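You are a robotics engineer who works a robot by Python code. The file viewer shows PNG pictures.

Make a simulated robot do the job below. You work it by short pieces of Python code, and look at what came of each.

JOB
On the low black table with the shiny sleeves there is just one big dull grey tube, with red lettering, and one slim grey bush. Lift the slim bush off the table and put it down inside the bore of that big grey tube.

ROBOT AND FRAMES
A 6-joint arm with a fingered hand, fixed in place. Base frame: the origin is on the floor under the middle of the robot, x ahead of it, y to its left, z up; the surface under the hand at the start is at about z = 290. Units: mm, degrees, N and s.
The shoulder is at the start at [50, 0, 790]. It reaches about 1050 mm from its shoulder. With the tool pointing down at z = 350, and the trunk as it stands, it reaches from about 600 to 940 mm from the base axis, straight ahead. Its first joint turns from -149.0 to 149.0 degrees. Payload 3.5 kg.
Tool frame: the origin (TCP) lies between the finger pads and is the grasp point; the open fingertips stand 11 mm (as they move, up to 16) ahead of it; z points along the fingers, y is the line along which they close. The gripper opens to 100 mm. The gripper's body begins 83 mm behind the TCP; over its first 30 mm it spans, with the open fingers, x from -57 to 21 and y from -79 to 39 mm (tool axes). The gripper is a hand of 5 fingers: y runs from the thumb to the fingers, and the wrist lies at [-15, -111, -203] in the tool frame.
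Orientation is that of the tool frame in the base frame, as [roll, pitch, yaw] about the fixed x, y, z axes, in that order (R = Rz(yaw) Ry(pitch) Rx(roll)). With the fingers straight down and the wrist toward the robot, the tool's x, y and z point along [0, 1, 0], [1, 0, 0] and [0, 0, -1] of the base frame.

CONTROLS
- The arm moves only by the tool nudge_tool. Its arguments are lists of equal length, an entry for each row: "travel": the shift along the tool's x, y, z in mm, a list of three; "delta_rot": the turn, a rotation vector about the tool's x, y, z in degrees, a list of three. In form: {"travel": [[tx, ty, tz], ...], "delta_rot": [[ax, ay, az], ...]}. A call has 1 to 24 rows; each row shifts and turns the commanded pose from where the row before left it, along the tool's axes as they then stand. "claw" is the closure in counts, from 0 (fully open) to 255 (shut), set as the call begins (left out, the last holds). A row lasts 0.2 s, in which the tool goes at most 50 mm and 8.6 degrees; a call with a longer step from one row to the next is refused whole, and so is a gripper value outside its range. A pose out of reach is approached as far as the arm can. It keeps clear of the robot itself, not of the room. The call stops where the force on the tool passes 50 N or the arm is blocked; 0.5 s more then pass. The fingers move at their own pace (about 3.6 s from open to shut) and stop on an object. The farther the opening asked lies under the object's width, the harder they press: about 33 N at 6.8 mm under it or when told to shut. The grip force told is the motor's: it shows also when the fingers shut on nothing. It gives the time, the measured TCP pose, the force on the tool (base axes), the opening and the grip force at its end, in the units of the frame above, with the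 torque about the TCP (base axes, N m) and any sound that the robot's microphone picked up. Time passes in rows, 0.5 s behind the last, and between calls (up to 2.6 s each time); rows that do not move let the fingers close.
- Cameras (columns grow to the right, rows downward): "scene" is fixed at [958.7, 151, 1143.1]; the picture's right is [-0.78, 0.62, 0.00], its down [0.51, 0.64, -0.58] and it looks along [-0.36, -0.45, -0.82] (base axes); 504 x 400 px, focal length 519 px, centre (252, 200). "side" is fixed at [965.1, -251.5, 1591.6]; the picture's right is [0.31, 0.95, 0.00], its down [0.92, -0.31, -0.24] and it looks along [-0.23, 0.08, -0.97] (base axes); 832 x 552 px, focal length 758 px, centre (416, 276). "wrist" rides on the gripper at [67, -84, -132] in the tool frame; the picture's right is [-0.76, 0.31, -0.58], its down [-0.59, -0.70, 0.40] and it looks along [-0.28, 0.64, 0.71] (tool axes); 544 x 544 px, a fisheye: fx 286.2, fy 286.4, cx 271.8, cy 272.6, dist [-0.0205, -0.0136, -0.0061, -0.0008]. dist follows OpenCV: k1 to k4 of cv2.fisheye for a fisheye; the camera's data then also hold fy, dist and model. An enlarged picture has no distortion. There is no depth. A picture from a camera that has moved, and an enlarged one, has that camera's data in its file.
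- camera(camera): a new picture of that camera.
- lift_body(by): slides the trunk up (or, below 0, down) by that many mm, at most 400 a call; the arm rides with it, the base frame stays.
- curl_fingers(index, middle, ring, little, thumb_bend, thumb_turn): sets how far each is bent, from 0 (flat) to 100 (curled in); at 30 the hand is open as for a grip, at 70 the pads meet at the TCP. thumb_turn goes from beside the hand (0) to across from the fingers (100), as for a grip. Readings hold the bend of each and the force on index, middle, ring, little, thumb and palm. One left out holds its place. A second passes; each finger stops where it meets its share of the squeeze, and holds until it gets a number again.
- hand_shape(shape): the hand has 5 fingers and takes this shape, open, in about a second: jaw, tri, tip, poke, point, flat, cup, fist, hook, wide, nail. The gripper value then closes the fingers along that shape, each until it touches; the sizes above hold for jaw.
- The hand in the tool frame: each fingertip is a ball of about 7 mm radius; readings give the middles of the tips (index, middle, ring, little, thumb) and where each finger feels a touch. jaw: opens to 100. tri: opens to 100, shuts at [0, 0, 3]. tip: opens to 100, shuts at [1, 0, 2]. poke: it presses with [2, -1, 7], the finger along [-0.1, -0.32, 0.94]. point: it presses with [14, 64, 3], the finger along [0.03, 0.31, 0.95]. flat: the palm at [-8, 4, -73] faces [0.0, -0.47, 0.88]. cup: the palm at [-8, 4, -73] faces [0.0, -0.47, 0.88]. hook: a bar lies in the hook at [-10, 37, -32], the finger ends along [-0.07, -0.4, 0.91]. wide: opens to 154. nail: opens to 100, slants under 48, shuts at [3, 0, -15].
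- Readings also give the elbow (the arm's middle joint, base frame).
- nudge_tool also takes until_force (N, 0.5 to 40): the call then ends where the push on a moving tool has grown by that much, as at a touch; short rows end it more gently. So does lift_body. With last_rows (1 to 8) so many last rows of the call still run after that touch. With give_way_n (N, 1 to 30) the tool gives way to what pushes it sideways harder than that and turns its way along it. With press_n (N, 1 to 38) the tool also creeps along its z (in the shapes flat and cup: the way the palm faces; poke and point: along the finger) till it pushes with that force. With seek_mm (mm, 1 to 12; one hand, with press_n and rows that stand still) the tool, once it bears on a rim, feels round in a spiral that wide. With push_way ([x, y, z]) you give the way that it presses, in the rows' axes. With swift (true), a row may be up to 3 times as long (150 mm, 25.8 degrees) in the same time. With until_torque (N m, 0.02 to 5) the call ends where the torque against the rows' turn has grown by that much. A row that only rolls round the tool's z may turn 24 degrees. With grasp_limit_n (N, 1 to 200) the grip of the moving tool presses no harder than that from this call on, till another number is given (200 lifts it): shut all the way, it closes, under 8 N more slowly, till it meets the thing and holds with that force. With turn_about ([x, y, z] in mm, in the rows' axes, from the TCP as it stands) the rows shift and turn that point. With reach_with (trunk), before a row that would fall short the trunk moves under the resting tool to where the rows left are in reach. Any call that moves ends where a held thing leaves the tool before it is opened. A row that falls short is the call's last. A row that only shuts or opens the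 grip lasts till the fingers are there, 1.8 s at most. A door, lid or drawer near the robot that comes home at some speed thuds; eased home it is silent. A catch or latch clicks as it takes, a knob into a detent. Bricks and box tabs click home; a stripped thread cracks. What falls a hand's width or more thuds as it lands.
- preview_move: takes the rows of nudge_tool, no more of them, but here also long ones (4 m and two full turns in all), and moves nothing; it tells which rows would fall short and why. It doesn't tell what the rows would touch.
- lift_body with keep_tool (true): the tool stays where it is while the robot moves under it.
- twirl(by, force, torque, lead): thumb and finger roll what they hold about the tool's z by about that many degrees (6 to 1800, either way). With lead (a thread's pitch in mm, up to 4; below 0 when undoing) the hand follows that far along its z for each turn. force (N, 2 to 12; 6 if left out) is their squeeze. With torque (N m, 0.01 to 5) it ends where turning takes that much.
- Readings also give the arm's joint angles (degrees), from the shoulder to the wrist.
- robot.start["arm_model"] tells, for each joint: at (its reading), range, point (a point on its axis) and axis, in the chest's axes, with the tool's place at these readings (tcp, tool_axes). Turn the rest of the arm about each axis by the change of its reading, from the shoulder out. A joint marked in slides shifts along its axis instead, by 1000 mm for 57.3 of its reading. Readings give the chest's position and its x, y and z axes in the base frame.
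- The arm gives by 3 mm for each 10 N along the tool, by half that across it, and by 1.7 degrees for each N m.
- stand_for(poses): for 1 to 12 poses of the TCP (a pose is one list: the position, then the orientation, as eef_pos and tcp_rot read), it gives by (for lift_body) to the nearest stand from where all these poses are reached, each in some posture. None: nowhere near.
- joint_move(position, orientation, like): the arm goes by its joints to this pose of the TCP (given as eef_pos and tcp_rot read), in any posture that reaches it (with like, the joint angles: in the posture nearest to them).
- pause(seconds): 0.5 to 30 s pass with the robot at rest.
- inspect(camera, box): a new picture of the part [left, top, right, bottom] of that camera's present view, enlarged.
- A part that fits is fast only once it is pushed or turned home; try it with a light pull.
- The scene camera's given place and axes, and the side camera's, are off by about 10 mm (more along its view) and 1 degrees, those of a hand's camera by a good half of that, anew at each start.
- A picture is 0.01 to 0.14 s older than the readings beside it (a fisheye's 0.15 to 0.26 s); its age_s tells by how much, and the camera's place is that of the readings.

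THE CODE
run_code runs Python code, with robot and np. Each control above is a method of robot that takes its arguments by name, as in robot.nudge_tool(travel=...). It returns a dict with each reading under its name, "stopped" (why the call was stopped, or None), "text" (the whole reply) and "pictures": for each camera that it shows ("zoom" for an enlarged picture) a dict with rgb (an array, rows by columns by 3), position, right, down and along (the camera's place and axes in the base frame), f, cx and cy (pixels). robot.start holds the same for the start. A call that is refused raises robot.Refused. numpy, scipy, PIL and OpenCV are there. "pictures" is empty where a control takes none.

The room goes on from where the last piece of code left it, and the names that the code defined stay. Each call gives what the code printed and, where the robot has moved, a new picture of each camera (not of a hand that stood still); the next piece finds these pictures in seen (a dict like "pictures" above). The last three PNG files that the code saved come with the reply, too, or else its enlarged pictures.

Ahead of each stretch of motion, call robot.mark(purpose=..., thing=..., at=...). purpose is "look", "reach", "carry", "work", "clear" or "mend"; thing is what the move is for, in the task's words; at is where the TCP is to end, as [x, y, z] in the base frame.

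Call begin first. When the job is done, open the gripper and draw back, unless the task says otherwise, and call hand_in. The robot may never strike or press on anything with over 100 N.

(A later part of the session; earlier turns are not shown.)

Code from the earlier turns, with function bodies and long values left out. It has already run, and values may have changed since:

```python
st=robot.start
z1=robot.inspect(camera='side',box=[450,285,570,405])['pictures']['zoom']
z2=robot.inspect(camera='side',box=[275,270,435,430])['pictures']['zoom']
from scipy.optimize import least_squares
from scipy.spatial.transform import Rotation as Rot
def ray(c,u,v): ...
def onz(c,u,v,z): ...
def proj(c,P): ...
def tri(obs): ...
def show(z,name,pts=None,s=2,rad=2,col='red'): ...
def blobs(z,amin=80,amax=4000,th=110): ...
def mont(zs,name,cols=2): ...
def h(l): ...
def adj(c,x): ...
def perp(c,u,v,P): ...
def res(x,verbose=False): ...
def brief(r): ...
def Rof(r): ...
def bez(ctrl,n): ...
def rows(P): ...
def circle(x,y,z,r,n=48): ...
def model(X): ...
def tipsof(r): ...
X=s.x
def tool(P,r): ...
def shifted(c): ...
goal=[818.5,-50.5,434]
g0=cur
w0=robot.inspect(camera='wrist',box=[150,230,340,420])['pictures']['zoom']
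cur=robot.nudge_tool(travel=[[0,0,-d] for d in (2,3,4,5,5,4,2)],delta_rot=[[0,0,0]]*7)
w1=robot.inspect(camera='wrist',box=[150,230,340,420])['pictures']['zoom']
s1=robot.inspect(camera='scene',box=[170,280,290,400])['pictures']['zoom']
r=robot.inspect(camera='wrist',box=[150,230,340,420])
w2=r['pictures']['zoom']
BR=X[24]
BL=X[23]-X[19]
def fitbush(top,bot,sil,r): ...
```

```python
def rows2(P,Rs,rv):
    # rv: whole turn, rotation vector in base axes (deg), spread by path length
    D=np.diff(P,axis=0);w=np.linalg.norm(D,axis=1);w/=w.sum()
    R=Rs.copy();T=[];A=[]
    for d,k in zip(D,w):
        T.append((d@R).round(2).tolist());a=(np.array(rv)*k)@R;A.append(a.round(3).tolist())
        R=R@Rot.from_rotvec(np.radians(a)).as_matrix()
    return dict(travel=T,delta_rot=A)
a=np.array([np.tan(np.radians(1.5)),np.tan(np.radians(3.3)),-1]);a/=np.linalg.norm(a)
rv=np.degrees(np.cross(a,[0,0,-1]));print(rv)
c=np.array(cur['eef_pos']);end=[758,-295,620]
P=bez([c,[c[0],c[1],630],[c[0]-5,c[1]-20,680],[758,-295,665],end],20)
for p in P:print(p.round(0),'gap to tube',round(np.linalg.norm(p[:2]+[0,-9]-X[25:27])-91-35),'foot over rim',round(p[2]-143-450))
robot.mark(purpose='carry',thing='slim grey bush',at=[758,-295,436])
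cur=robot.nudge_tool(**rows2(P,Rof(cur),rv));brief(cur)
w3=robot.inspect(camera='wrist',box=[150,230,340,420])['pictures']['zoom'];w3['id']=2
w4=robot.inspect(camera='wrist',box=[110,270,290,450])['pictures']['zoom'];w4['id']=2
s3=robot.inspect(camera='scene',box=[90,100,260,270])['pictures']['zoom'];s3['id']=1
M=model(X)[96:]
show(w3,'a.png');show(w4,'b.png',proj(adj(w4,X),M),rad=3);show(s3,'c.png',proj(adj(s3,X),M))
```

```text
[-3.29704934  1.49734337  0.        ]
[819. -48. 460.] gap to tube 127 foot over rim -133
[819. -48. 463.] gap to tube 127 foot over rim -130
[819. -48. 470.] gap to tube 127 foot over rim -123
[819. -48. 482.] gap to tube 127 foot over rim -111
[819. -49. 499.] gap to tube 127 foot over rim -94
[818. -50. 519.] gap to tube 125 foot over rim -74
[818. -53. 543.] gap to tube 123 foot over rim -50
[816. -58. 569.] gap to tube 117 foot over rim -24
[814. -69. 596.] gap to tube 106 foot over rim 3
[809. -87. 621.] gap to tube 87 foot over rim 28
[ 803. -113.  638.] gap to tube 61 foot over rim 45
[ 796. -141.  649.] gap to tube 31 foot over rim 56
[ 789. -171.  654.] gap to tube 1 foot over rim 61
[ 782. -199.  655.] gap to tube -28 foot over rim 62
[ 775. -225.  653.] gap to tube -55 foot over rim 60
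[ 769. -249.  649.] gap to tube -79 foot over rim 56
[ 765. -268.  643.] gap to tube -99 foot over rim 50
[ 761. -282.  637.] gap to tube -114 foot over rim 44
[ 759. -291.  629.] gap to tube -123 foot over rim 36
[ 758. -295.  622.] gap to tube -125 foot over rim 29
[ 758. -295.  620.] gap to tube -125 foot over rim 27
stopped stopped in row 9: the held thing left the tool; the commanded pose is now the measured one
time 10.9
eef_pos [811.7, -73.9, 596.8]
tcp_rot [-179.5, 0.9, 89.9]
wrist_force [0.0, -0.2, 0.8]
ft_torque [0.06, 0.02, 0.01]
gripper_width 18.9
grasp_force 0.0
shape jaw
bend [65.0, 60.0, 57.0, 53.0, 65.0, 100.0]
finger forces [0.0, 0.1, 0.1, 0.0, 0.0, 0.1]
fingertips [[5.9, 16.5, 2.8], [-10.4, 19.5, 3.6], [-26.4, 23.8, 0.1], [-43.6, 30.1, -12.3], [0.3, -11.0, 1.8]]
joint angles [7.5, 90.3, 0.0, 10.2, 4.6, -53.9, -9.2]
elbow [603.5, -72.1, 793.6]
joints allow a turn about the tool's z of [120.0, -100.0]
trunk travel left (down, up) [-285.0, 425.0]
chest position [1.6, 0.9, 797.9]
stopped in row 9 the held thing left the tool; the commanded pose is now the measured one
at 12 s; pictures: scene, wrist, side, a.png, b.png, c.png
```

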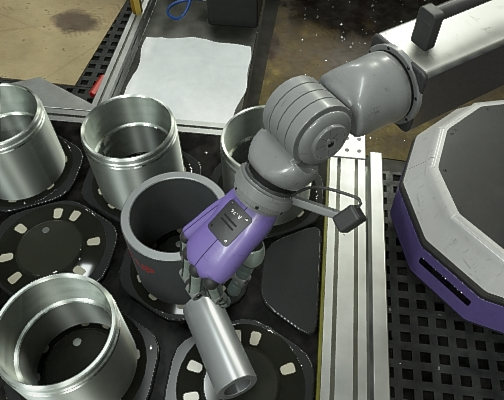

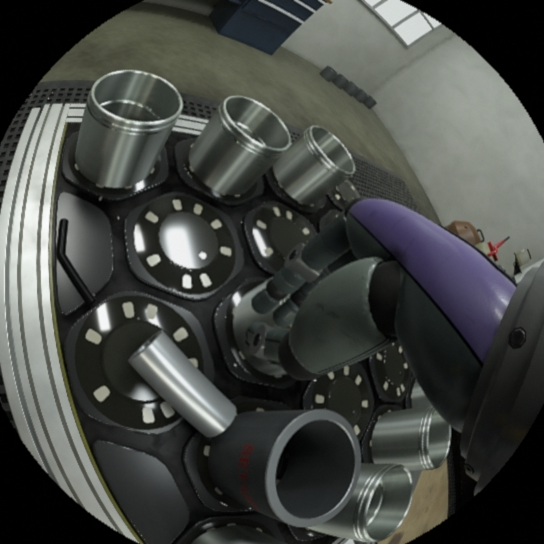

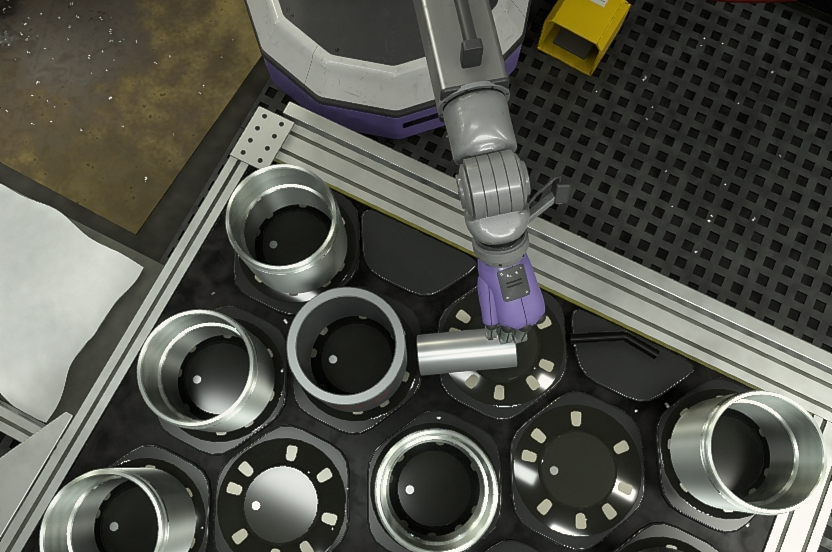

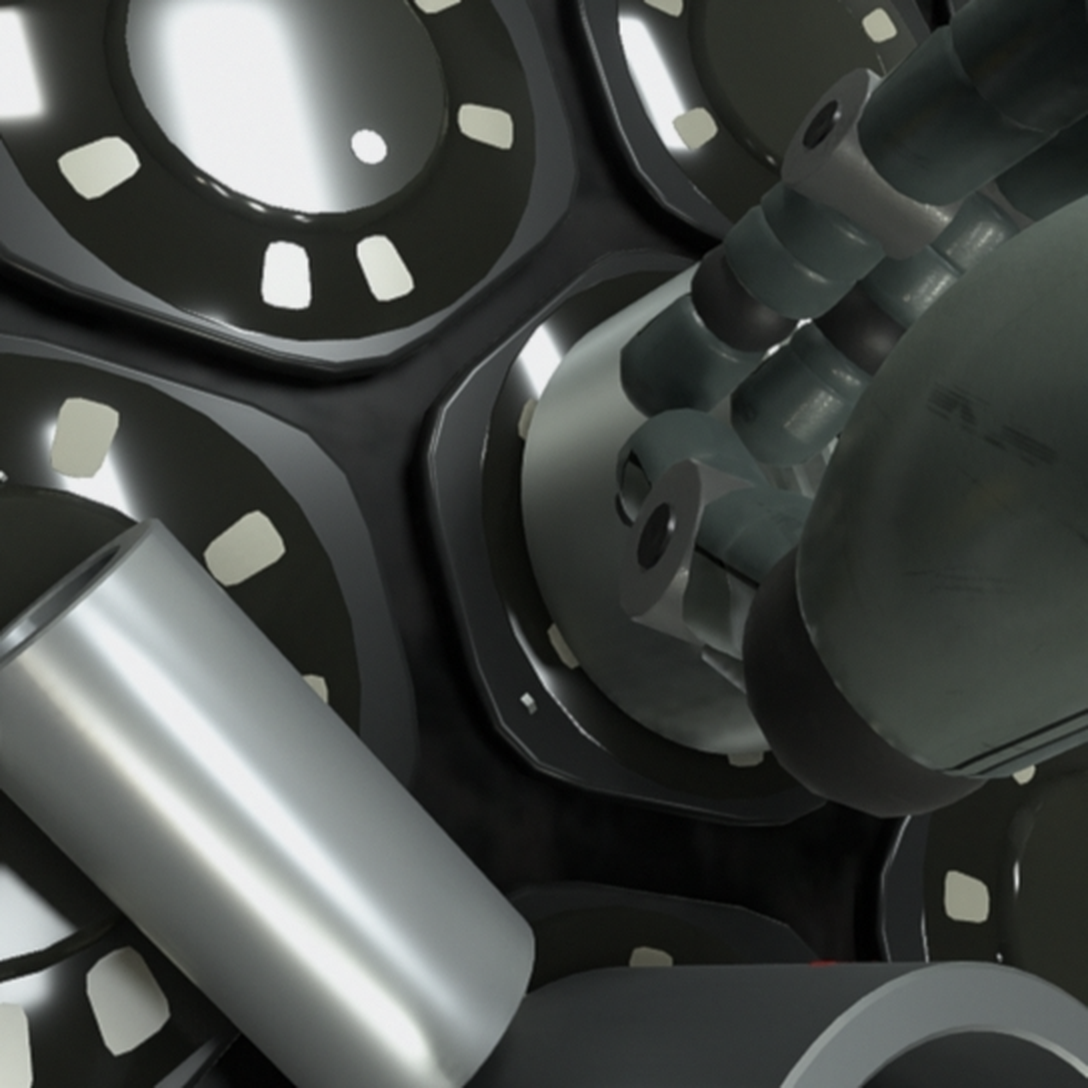

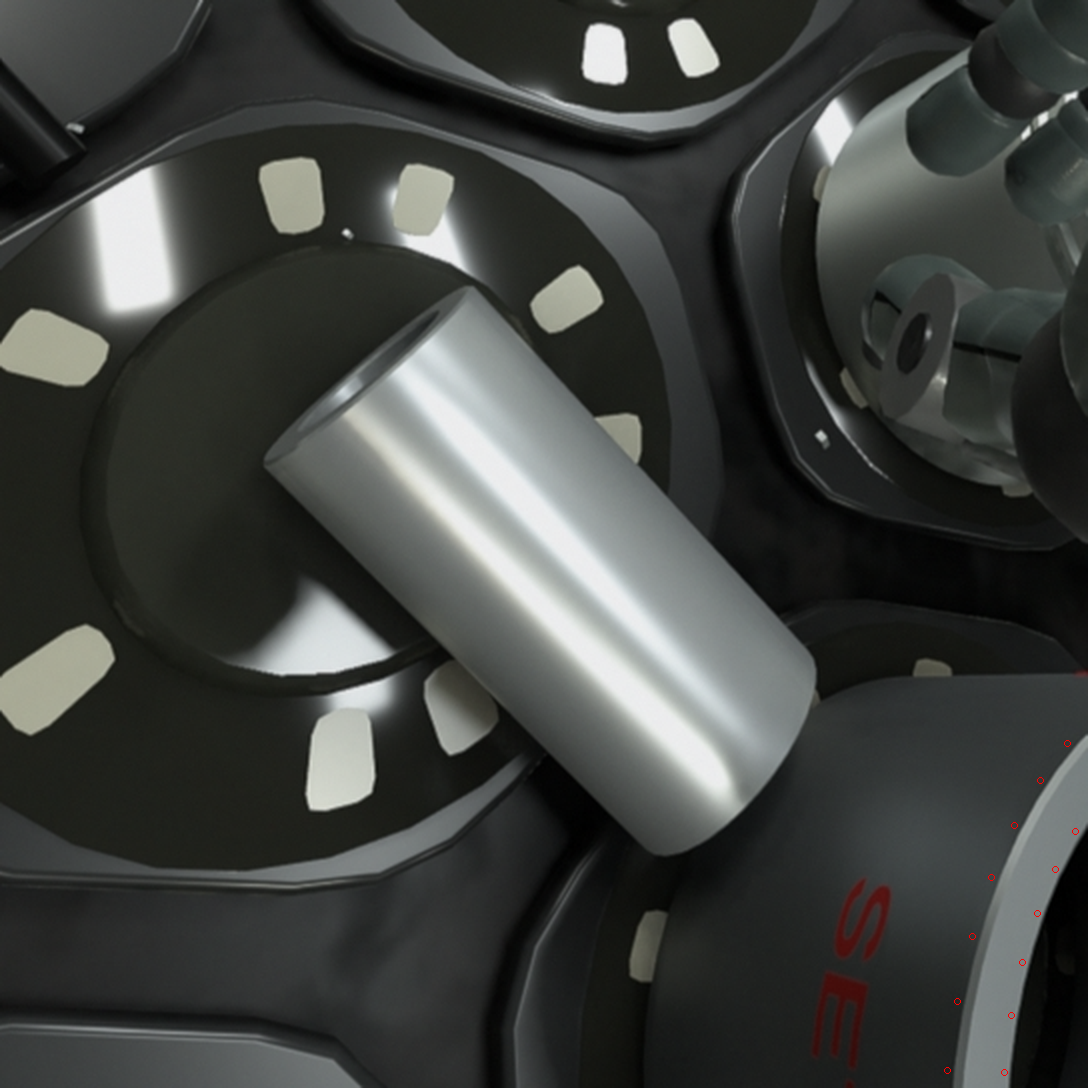

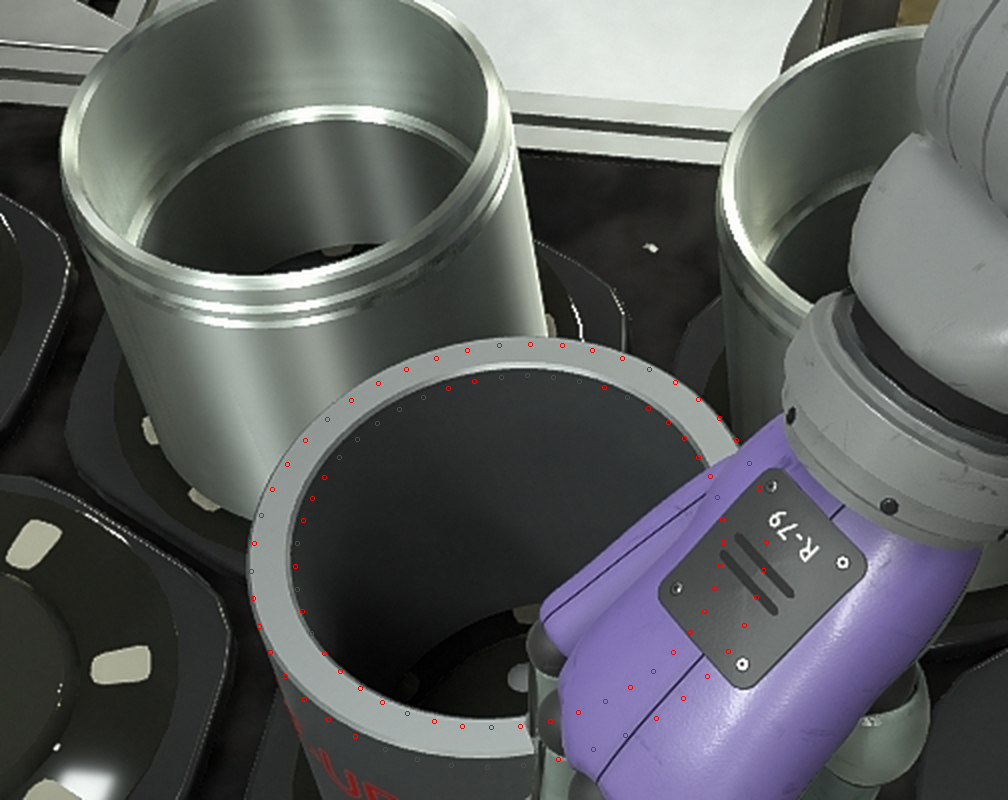

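```python
def insp(cam,box):
    z=robot.inspect(camera=cam,box=box)['pictures']['zoom'];z['id']={'side':0,'scene':1,'wrist':2}[cam];return z
a1=insp('side',[405,305,535,400]);a2=insp('scene',[165,285,280,400]);a3=insp('side',[275,270,435,430])
show(a1,'a.png');show(a2,'b.png');show(a3,'c.png',proj(adj(a3,X),M))
```

```text
at 12 s; pictures: a.png, b.png, c.png
```

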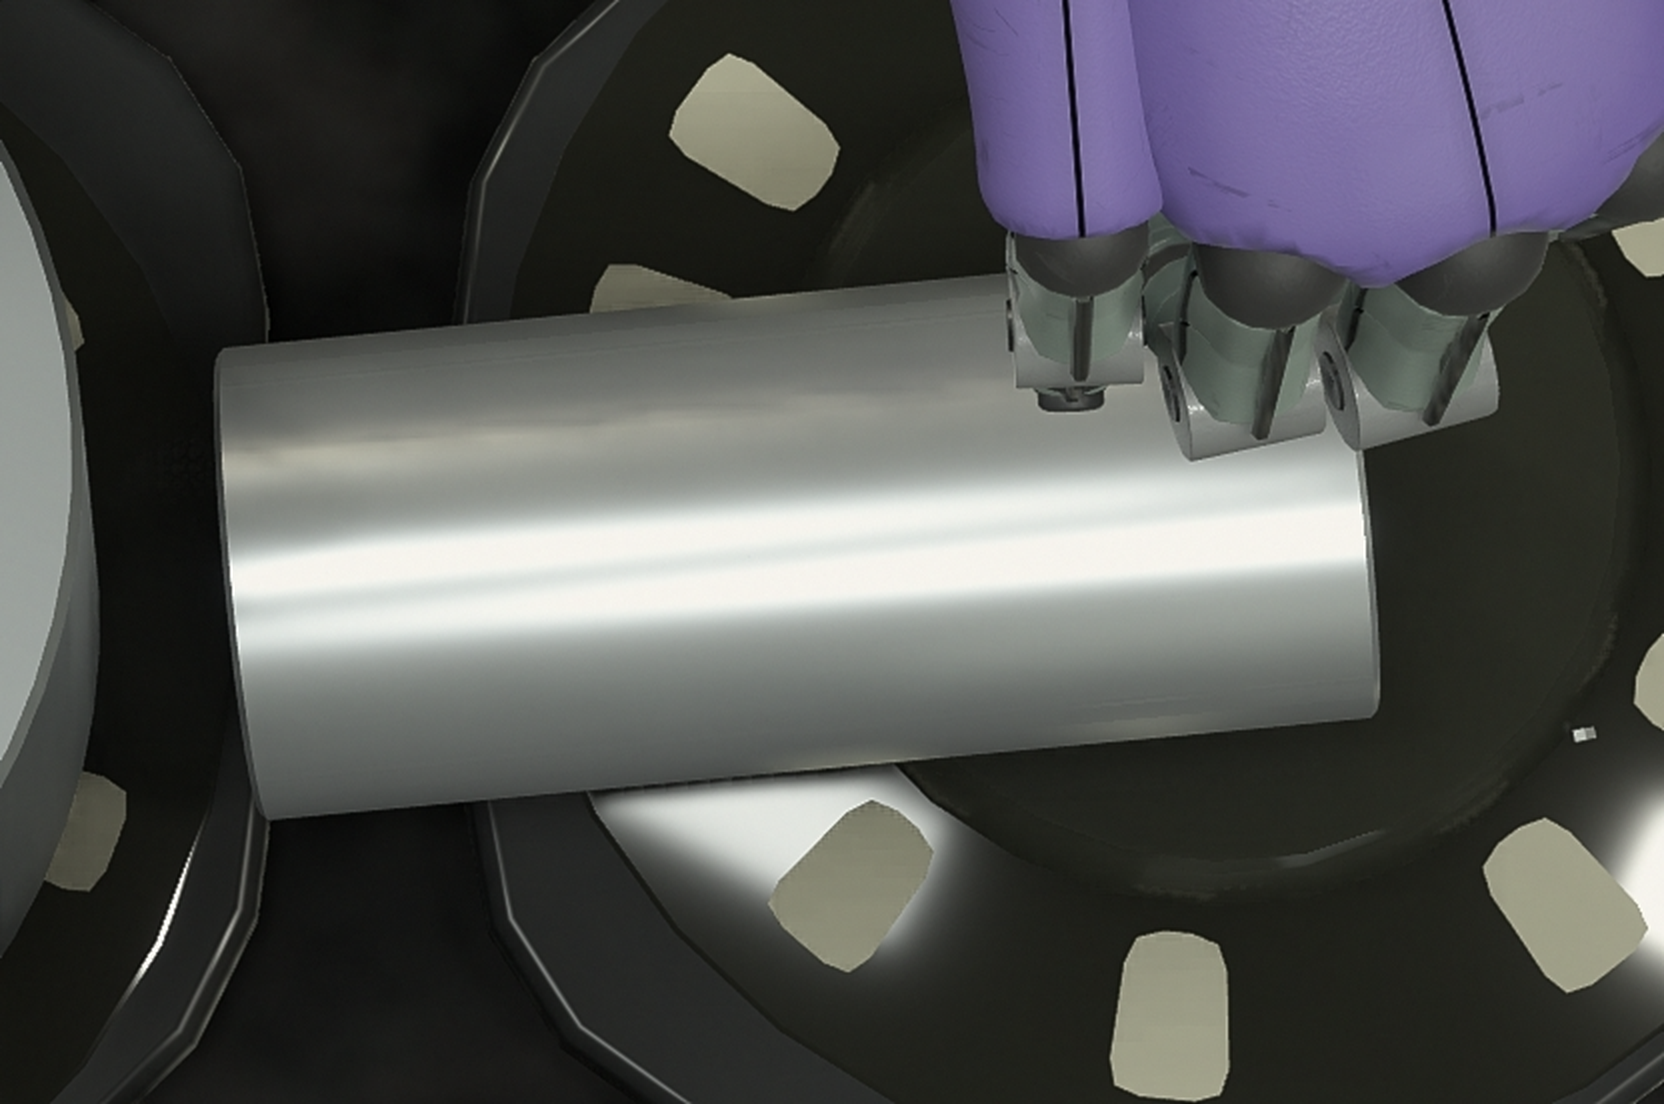

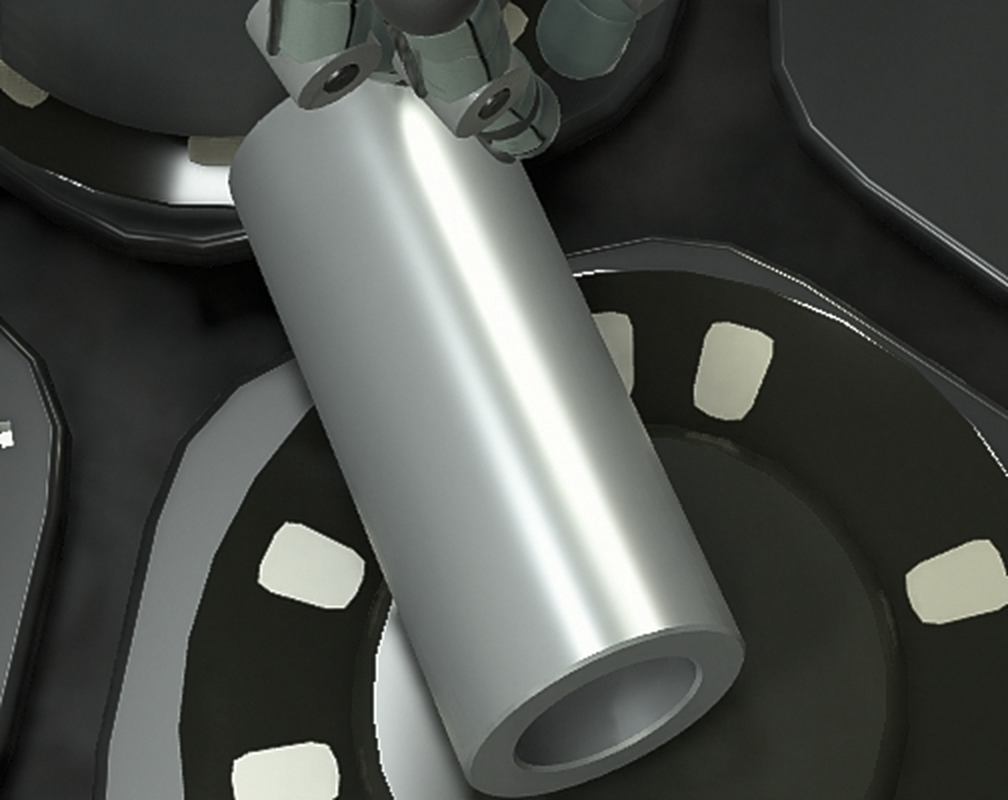

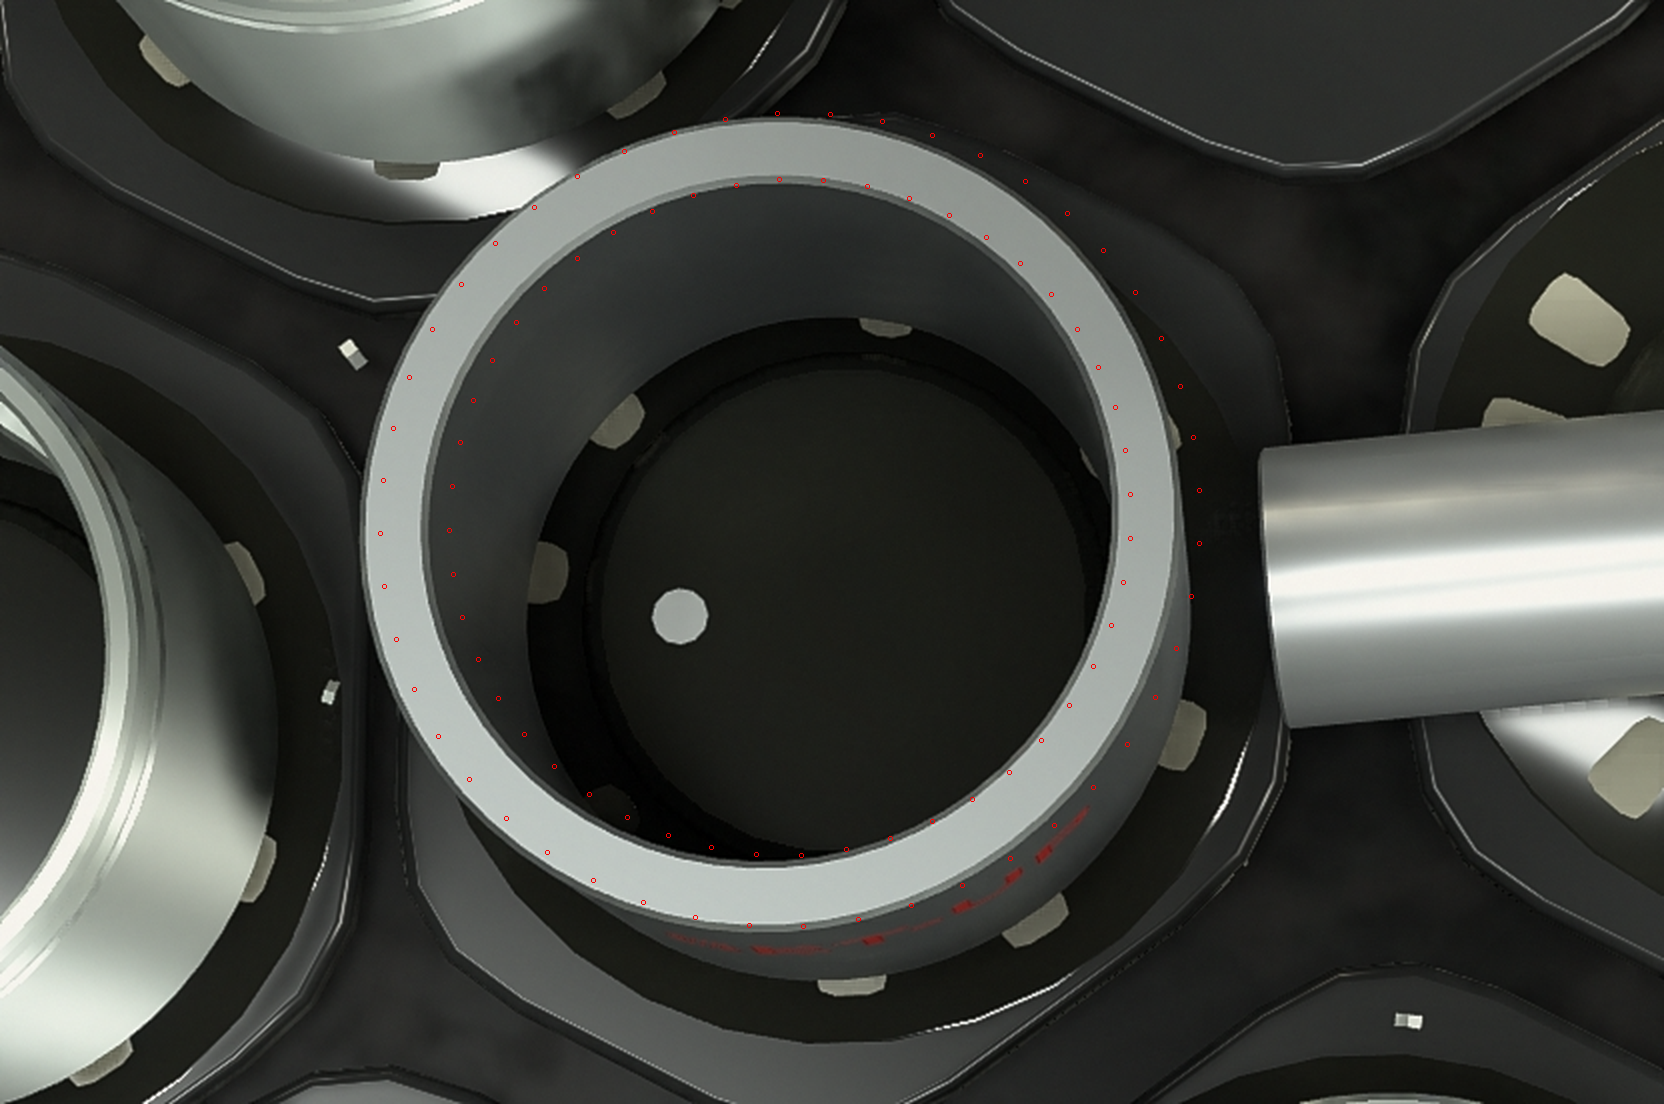

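```python
def cylpts(C,a,r,n=360):
    e=np.cross(a,[1,0,0.3]);e/=np.linalg.norm(e);f=np.cross(a,e);t=np.linspace(0,2*np.pi,n,endpoint=False)[:,None]
    return C+r*(e*np.cos(t)+f*np.sin(t))
def fitcyl(top,bot,sil,C0,a0,free=False):
    # a: from bottom to top
    a0=np.array(a0,float);a0/=np.linalg.norm(a0);e=np.cross(a0,[1,0,0.3]);e/=np.linalg.norm(e);g=np.cross(a0,e)
    def un(p):
        a=a0+p[3]*e+p[4]*g;return p[:3],a/np.linalg.norm(a),(p[5] if free else BR),(p[6] if free else BL)
    def f(p):
        C,a,r,L=un(p);o=[]
        for Ls,Q in((top,C+a*L/2),(bot,C-a*L/2)):
            pts=cylpts(Q,a,r,3000)
            for c,l in Ls:
                c=adj(c,X)
                for u,v in l:o.append(np.linalg.norm(np.cross(pts-c['position'],ray(c,u,v)),axis=1).min())
        for c,l in sil:
            c=adj(c,X)
            for u,v in l:
                n=np.cross(ray(c,u,v),a);n/=np.linalg.norm(n);o.append(abs((C-c['position'])@n)-r)
        return o
    s=least_squares(f,np.r_[C0,0,0,BR,BL] if free else np.r_[C0,0,0],x_scale='jac');C,a,r,L=un(s.x)
    print('C',C.round(1),'a',a.round(3),'r,L',round(r,1),round(L,1),'top',(C+a*L/2).round(1),'bot',(C-a*L/2).round(1),'\nres',s.fun.round(1))
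    return C,a
top=[(a1,h([(1369,540),(1380,690)])),(a2,h([(745,660),(690,623),(466,770),(515,797),(590,655),(620,768)])),(w4,h([(264,462),(465,286),(390,378)]))]
bot=[(a1,h([(214,370),(227,580),(256,800)])),(a2,h([(229,180),(260,120)])),(w4,h([(817,680),(665,856),(765,790)]))]
sil=[(a1,h([(300,341),(950,279),(330,815),(1320,722)])),(a2,h([(255,255),(440,705),(545,210),(710,570)])),(w4,h([(500,319),(780,622),(300,501),(610,812)]))]
fitcyl(top,bot,sil,[810,-120,327],[.25,1,0],True)
C,ax=fitcyl(top,bot,sil,[810,-120,327],[.25,1,0])
print(np.degrees(np.arctan2(ax[1],ax[0])),np.degrees(np.arcsin(ax[2])))
pts=[onz(adj(a3,X),u/2,v/2,X[27])[:2] for u,v in[(359,535),(1178,515),(775,116),(765,929)]]+[onz(adj(s3,X),u/2,v/2,X[27])[:2] for u,v in[(246,560),(530,336),(480,758)]]
s_=least_squares(lambda p:np.linalg.norm(np.array(pts)-p,axis=1)-X[28],[759,-303]);TC=s_.x;print(TC,s_.fun.round(1))
# discs
for z,l in((z2,[(301,305),(543,305),(424,184)]),(z1,[(220,270),(537,280),(378,428)])):
    pts=np.array([onz(adj(z,X),u,v,X[19])[:2] for u,v in l])
    print('disc',least_squares(lambda p:np.linalg.norm(pts-p[:2],axis=1)-p[2],np.r_[pts.mean(0),55]).x.round(1))
sd0=dict(st['pictures']['side']);sd0['id']=0;sc0=dict(st['pictures']['scene']);sc0['id']=1
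print('sleeve',tri([(adj(sd0,X),436,490),(adj(sc0,X),59,334)]),tri([(adj(sd0,X),282,217),(adj(sc0,X),268,137)]),onz(adj(sd0,X),765,452,450))
```

```text
C [ 809.2 -121.5  322.1] a [0.228 0.969 0.094] r,L 34.6 161.9 top [827.6 -43.  329.7] bot [ 790.7 -199.9  314.4] 
res [ 0.5  0.6  0.9  0.7  0.7  0.5  0.6  0.5  0.8  0.9  0.3  0.1  0.6  0.2
  0.4  0.9  0.4  0.2  0.2 -0.1 -0.5  0.2  0.4  0.3 -0.1  0.1 -0.8 -1.4
 -0.7  0.5  0.6]
C [ 809.2 -121.4  322.3] a [0.228 0.97  0.088] r,L 34.5 160.9 top [827.5 -43.4 329.4] bot [ 790.8 -199.4  315.3] 
res [ 0.8  0.9  0.6  0.6  0.6  0.1  0.6  0.   1.2  1.4  0.4  0.5  0.1  0.4
  0.5  1.2  0.3  0.5  0.5 -0.1 -0.4  0.4  0.5  0.5 -0.   0.1 -0.7 -1.2
 -0.9  0.6  0.8]
76.76419270514376 5.025701997716675
[ 758.28689318 -307.95415983] [ 0.1 -0.3  0.2 -0.3  0.3 -0.2  0.4]
disc [ 758.8 -303.3   60.7]
disc [813.  -56.1  59.9]
sleeve (array([1005.92334287, -244.06381475,  424.48299222]), [0.5, 0.5]) (array([ 530.51269713, -345.0659501 ,  453.10010816]), [0.9, 0.9]) [1103.81951049  235.00916589  450.        ]
at 12 s; pictures: none, as the robot has not moved
```

```python
am=st['arm_model'];chest=np.array(st['chest position']);CA=np.array(st['chest axes']).T
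def fk(q):
    T=np.eye(4);pts=[]
    for i in range(7):
        p=np.array(am['point'][i]);a=np.array(am['axis'][i]);d=q[i]-am['at'][i];Mx=np.eye(4)
        pts.append(T[:3,:3]@p+T[:3,3])
        if am['slides'][i]:Mx[:3,3]=a*d*1000/57.3
        elif np.linalg.norm(a)>0:
            R=Rot.from_rotvec(a/np.linalg.norm(a)*np.radians(d)).as_matrix();Mx[:3,:3]=R;Mx[:3,3]=p-R@p
        T=T@Mx
    return chest+CA@(T[:3,:3]@am['tcp']+T[:3,3])+[0,0,7],CA@T[:3,:3]@np.array(am['tool_axes']).T,np.array(pts)@CA.T+chest+[0,0,7]
def ik(p,R,q0):
    def f(v):
        q=np.r_[v[:2],0,v[2:]];a,b,_=fk(q);return np.r_[a-p,200*Rot.from_matrix(b@R.T).as_rotvec()]
    s=least_squares(f,np.r_[q0[:2],q0[3:]]);return np.r_[s.x[:2],0,s.x[2:]]
def frame(a,yh,th):
    a=np.array(a,float);yh=np.array(yh,float);yh=yh-a*(a@yh);yh/=np.linalg.norm(yh);u=np.cross(a,yh);c,s=np.cos(np.radians(th)),np.sin(np.radians(th))
    return np.c_[a*c+u*s,yh,-a*s+u*c],u
def hd(d):return [np.cos(np.radians(d)),np.sin(np.radians(d)),0]
TH=33
Rg,u=frame(ax,hd(-13.2),TH)
Pg=C+8*ax+4*u-3*Rg[:,1]
Ct=(C-Pg)@Rg;at=ax@Rg
print(Pg.round(1),Rot.from_matrix(Rg).as_euler('xyz',degrees=True).round(1),Ct,at)
obst=[(TC[0],TC[1],92,449),(1003,-243,92,458),(531,-345,92,458),(1104,235,92,458)]
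def clr(P,r):
    o=[]
    for x,y,R,z in obst:
        dh=max(np.hypot(P[0]-x,P[1]-y)-R,0);dv=max(P[2]-z,0);o.append(np.hypot(dh,dv)-r)
    return round(min(o)),round(P[2]-r-294)
hp=dict(cam=([67,-84,-132],30),wrist=([-15,-111,-203],60),cuff=([-15,-60,-135],45),litMCP=([-50,22,-88],12),littip=([-43,53,-21],8),idx=([6,55,1],8),th=([0,-58,3],9))
def check(p,R,q):
    q=ik(p,R,q);pts=fk(q)[2]
    print(p.round(0),q.round(0),{k:clr(p+R@np.array(v),r) for k,(v,r) in hp.items()},'j5',clr(pts[5],65),'elb',clr(pts[4],60));return q
q=check(Pg,Rg,np.array(cur['joint angles']))
for yaw in(-13,-25,-35):
    Rs,u2=frame([0,0,1],hd(yaw),TH);Ps=np.array([814,-52,293.5+BL/2])-Rs@Ct
    check(Ps,Rs,np.array([20,60,0,10,-60,-50,60]))
```

```text
[ 808.2 -112.6  319.1] [-180.    28.    76.8] [-8.88792068  3.          1.00243001] [ 8.38670568e-01  1.37016575e-17 -5.44639035e-01]
[ 808. -113.  319.] [  1.  66.   0.  14. -48. -42.  33.] {'cam': (210, 80), 'wrist': (158, 151), 'cuff': (121, 106), 'litMCP': (96, 114), 'littip': (75, 56), 'idx': (86, 13), 'th': (106, 13)} j5 (153, 146) elb (196, 191)
[812. -47. 382.] [  18.   64.    0.   14. -102.   47.  146.] {'cam': (105, 186), 'wrist': (3, 126), 'cuff': (22, 104), 'litMCP': (62, 82), 'littip': (107, 55), 'idx': (132, 84), 'th': (175, 77)} j5 (-2, 121) elb (52, 170)
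[813. -47. 382.] [ 16.  62.   0.  12. -96.  34. 147.] {'cam': (126, 186), 'wrist': (43, 126), 'cuff': (46, 104), 'litMCP': (59, 82), 'littip': (110, 55), 'idx': (124, 84), 'th': (187, 77)} j5 (38, 121) elb (74, 172)
[814. -47. 382.] [ 13.  62.   0.  11.  91. -23. -34.] {'cam': (144, 186), 'wrist': (77, 126), 'cuff': (69, 104), 'litMCP': (62, 82), 'littip': (111, 55), 'idx': (120, 84), 'th': (195, 77)} j5 (72, 121) elb (99, 174)
at 12 s; pictures: none, as the robot has not moved
```

```python
from scipy.spatial.transform import Slerp
def rowsPR(Ps,Rs):
    T=[];A=[]
    for i in range(len(Ps)-1):
        T.append(((Ps[i+1]-Ps[i])@Rs[i]).round(3).tolist());A.append(Rot.from_matrix(Rs[i].T@Rs[i+1]).as_rotvec(degrees=True).round(4).tolist())
    return dict(travel=T,delta_rot=A)
def ease(n):return (1-np.cos(np.linspace(0,np.pi,n+1)))/2
def slerp(Ra,Rb,t):return Slerp([0,1],Rot.from_matrix([Ra,Rb]))(np.clip(t,0,1)).as_matrix()
def path(r,via,Rb,n):
    return rowsPR(bez([r['eef_pos']]+list(via),n),slerp(Rof(r),Rb,ease(n)))
TH=35
Rg,u=frame(ax,hd(-13.2),TH)
Pg=C+5*ax+6*u-3*Rg[:,1]
pre=Pg-55*u
rw=path(cur,[pre-100*u,pre],Rg,17)
print(robot.preview_move(**rw)['text'])
robot.mark(purpose='mend',thing='slim grey bush',at=Pg.round(0).tolist())
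cur=robot.nudge_tool(claw=0,**rw);brief(cur);print(pre,Pg)
b1=insp('wrist',[130,240,350,460]);b2=insp('scene',[150,260,290,400]);b3=insp('side',[390,290,560,410])
def bushpts(C,a):return np.r_[cylpts(C+a*BL/2,a,BR,40),cylpts(C-a*BL/2,a,BR,40)]
def showall(zs,pts):
    for z,n in zip(zs,'abc'):show(z,n+'.png',proj(adj(z,X),pts),rad=3)
showall([b1,b2,b3],np.r_[bushpts(C,ax),tipsof(cur)])
```

```text
every row is in reach
fingertips at the last pose, as now bent (base frame): [[819.0, -119.0, 366.0], [816.0, -134.0, 374.0], [814.0, -147.0, 385.0], [820.0, -156.0, 403.0], [801.0, -120.0, 369.0]]
stopped None
time 15.4
eef_pos [808.8, -120.1, 373.2]
tcp_rot [-179.6, 30.2, 76.9]
wrist_force [0.2, 1.0, -0.1]
ft_torque [-0.01, 0.0, 0.01]
gripper_width 99.9
grasp_force 0.1
shape jaw
bend [30.0, 30.0, 29.0, 30.0, 27.0, 98.0]
finger forces [0.0, 0.0, 0.1, 0.0, 0.0, 0.1]
fingertips [[6.5, 56.1, -0.7], [-11.8, 56.8, 4.1], [-27.8, 58.3, 1.0], [-43.9, 54.1, -21.4], [0.7, -57.9, 2.5]]
joint angles [0.7, 70.1, 0.0, 13.3, -47.3, -45.2, 29.2]
elbow [628.3, -6.2, 581.9]
joints allow a turn about the tool's z of [70.0, -90.0]
trunk travel left (down, up) [-285.0, 425.0]
chest position [1.7, 1.1, 797.9]
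[ 806.40701814 -120.07347737  371.58868681] [ 807.50724564 -115.38263347  316.80013433]
at 15 s; pictures: scene, wrist, side, a.png, b.png, c.png
```

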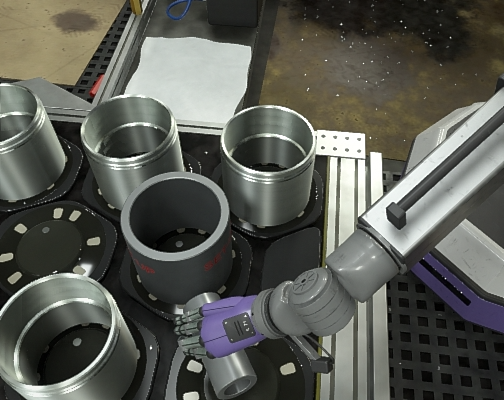

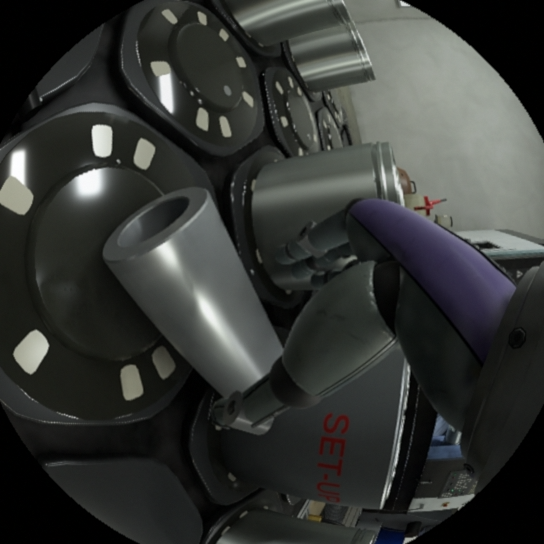

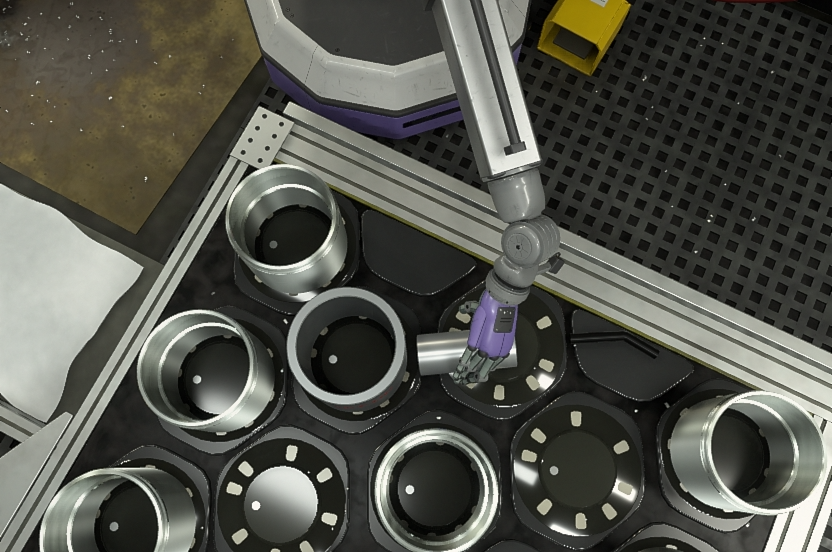

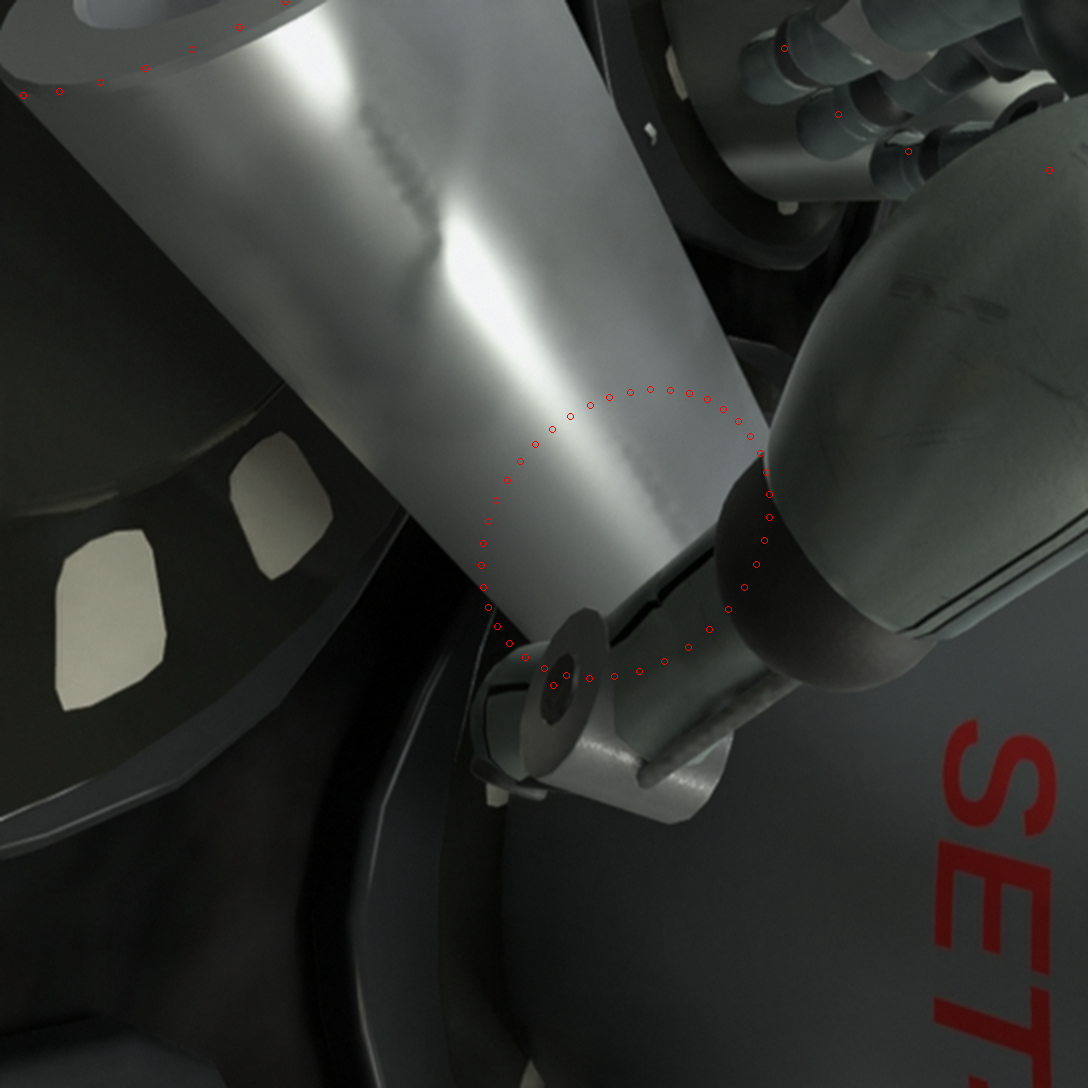

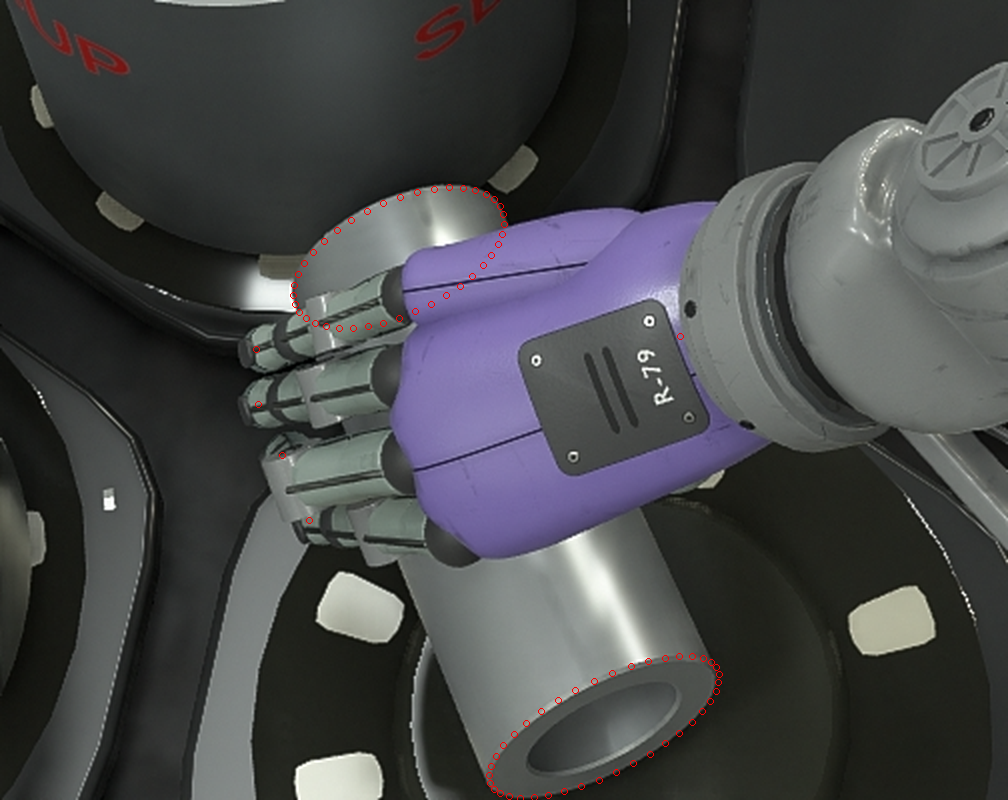

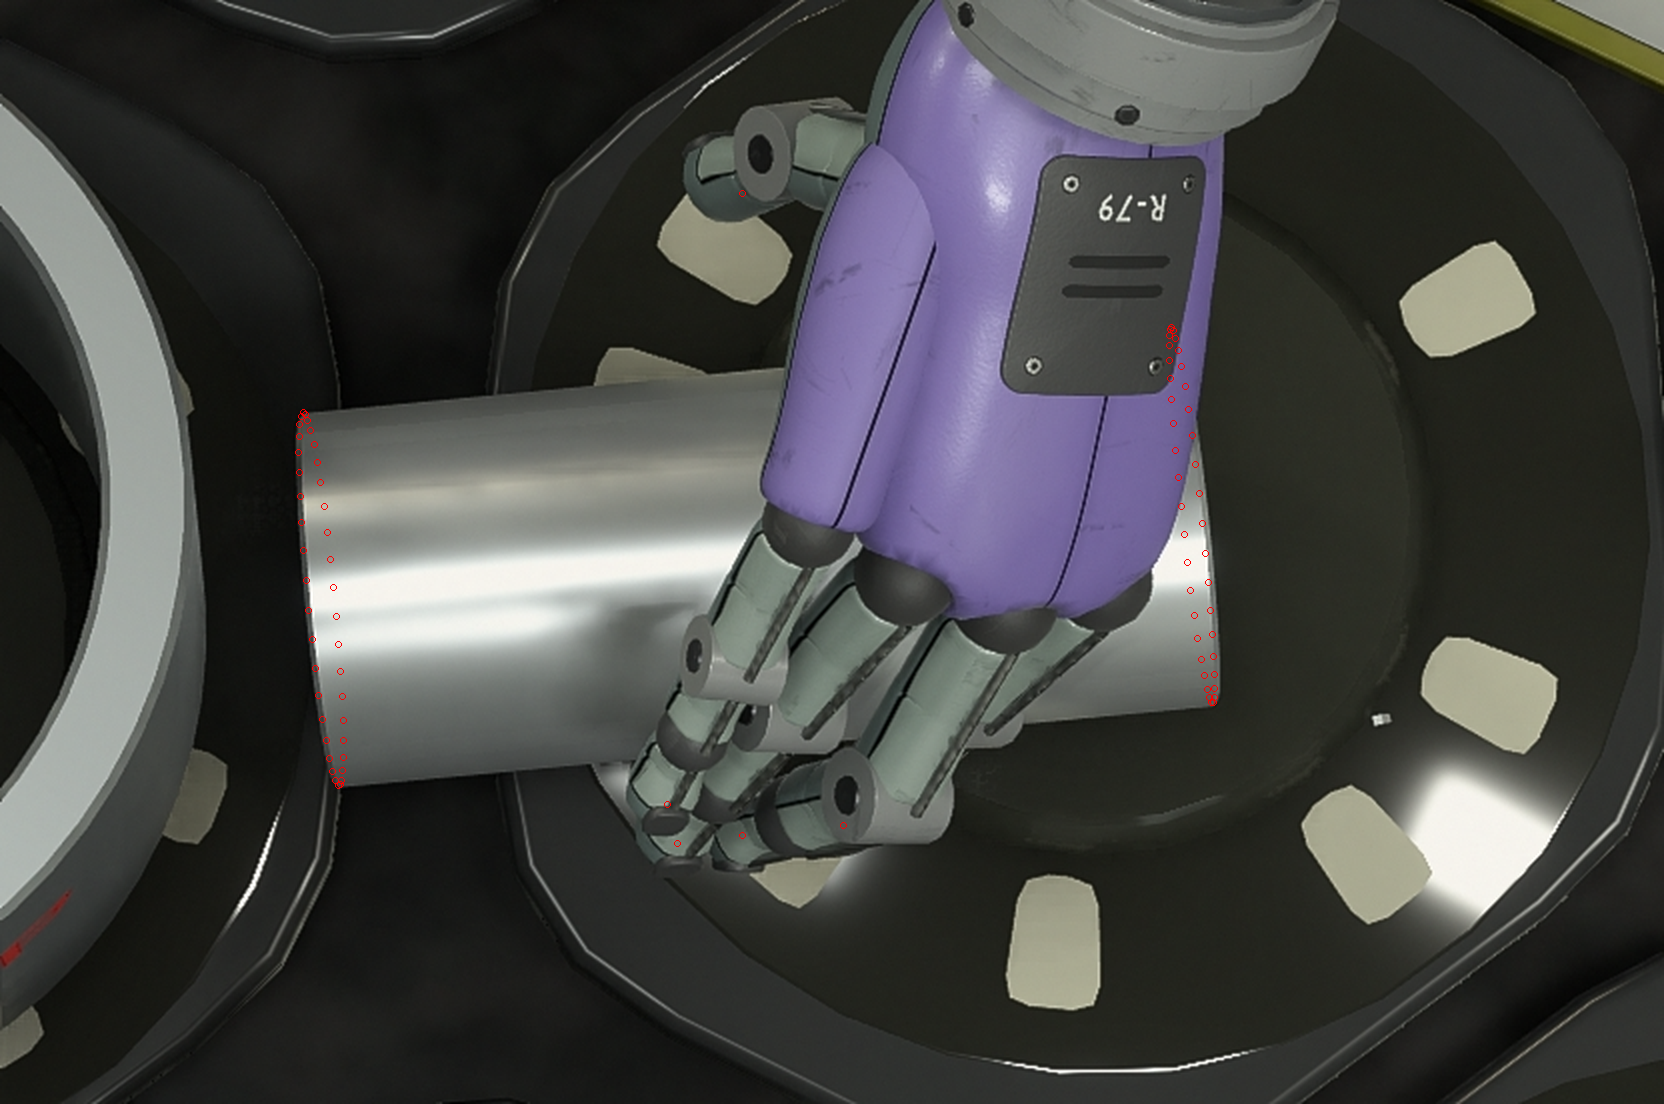

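```python
robot.mark(purpose='mend',thing='slim grey bush',at=Pg.round(0).tolist())
p_=(np.array(cur['eef_pos'])+pre)/2
cur=robot.nudge_tool(**rowsPR(bez([p_,Pg+[0,1,0]],5),[Rg]*6));brief(cur)
if cur['stopped'] is None and np.linalg.norm(cur['wrist_force'])<3 and max(cur['finger forces'])<1:
    cur=robot.nudge_tool(travel=[[0,0,0]],delta_rot=[[0,0,0]],claw=255);print();brief(cur)
b1=insp('wrist',[150,170,370,430]);b2=insp('scene',[150,260,290,400]);b3=insp('side',[390,290,560,410])
showall([b1,b2,b3],np.r_[bushpts(C,ax),tipsof(cur)])
```

```text
stopped None
time 17.1
eef_pos [808.6, -114.6, 317.4]
tcp_rot [179.9, 30.1, 76.7]
wrist_force [2.5, -0.2, 3.9]
ft_torque [0.05, -0.09, -0.07]
gripper_width 100.0
grasp_force 0.0
shape jaw
bend [29.0, 30.0, 29.0, 30.0, 27.0, 98.0]
finger forces [4.0, 0.0, 0.0, 0.1, 0.0, 0.1]
fingertips [[5.6, 57.7, -0.5], [-11.8, 56.8, 4.1], [-27.8, 58.3, 1.0], [-43.9, 54.1, -21.4], [0.7, -57.9, 2.5]]
touch [[9.8, 36.6, -36.1], None, None, None, None]
joint angles [0.2, 66.1, 0.0, 14.4, -50.7, -42.6, 34.4]
elbow [628.8, -3.0, 535.0]
joints allow a turn about the tool's z of [60.0, -90.0]
trunk travel left (down, up) [-285.0, 425.0]
chest position [1.6, 1.1, 797.9]
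at 17 s; pictures: scene, wrist, side, a.png, b.png, c.png
```

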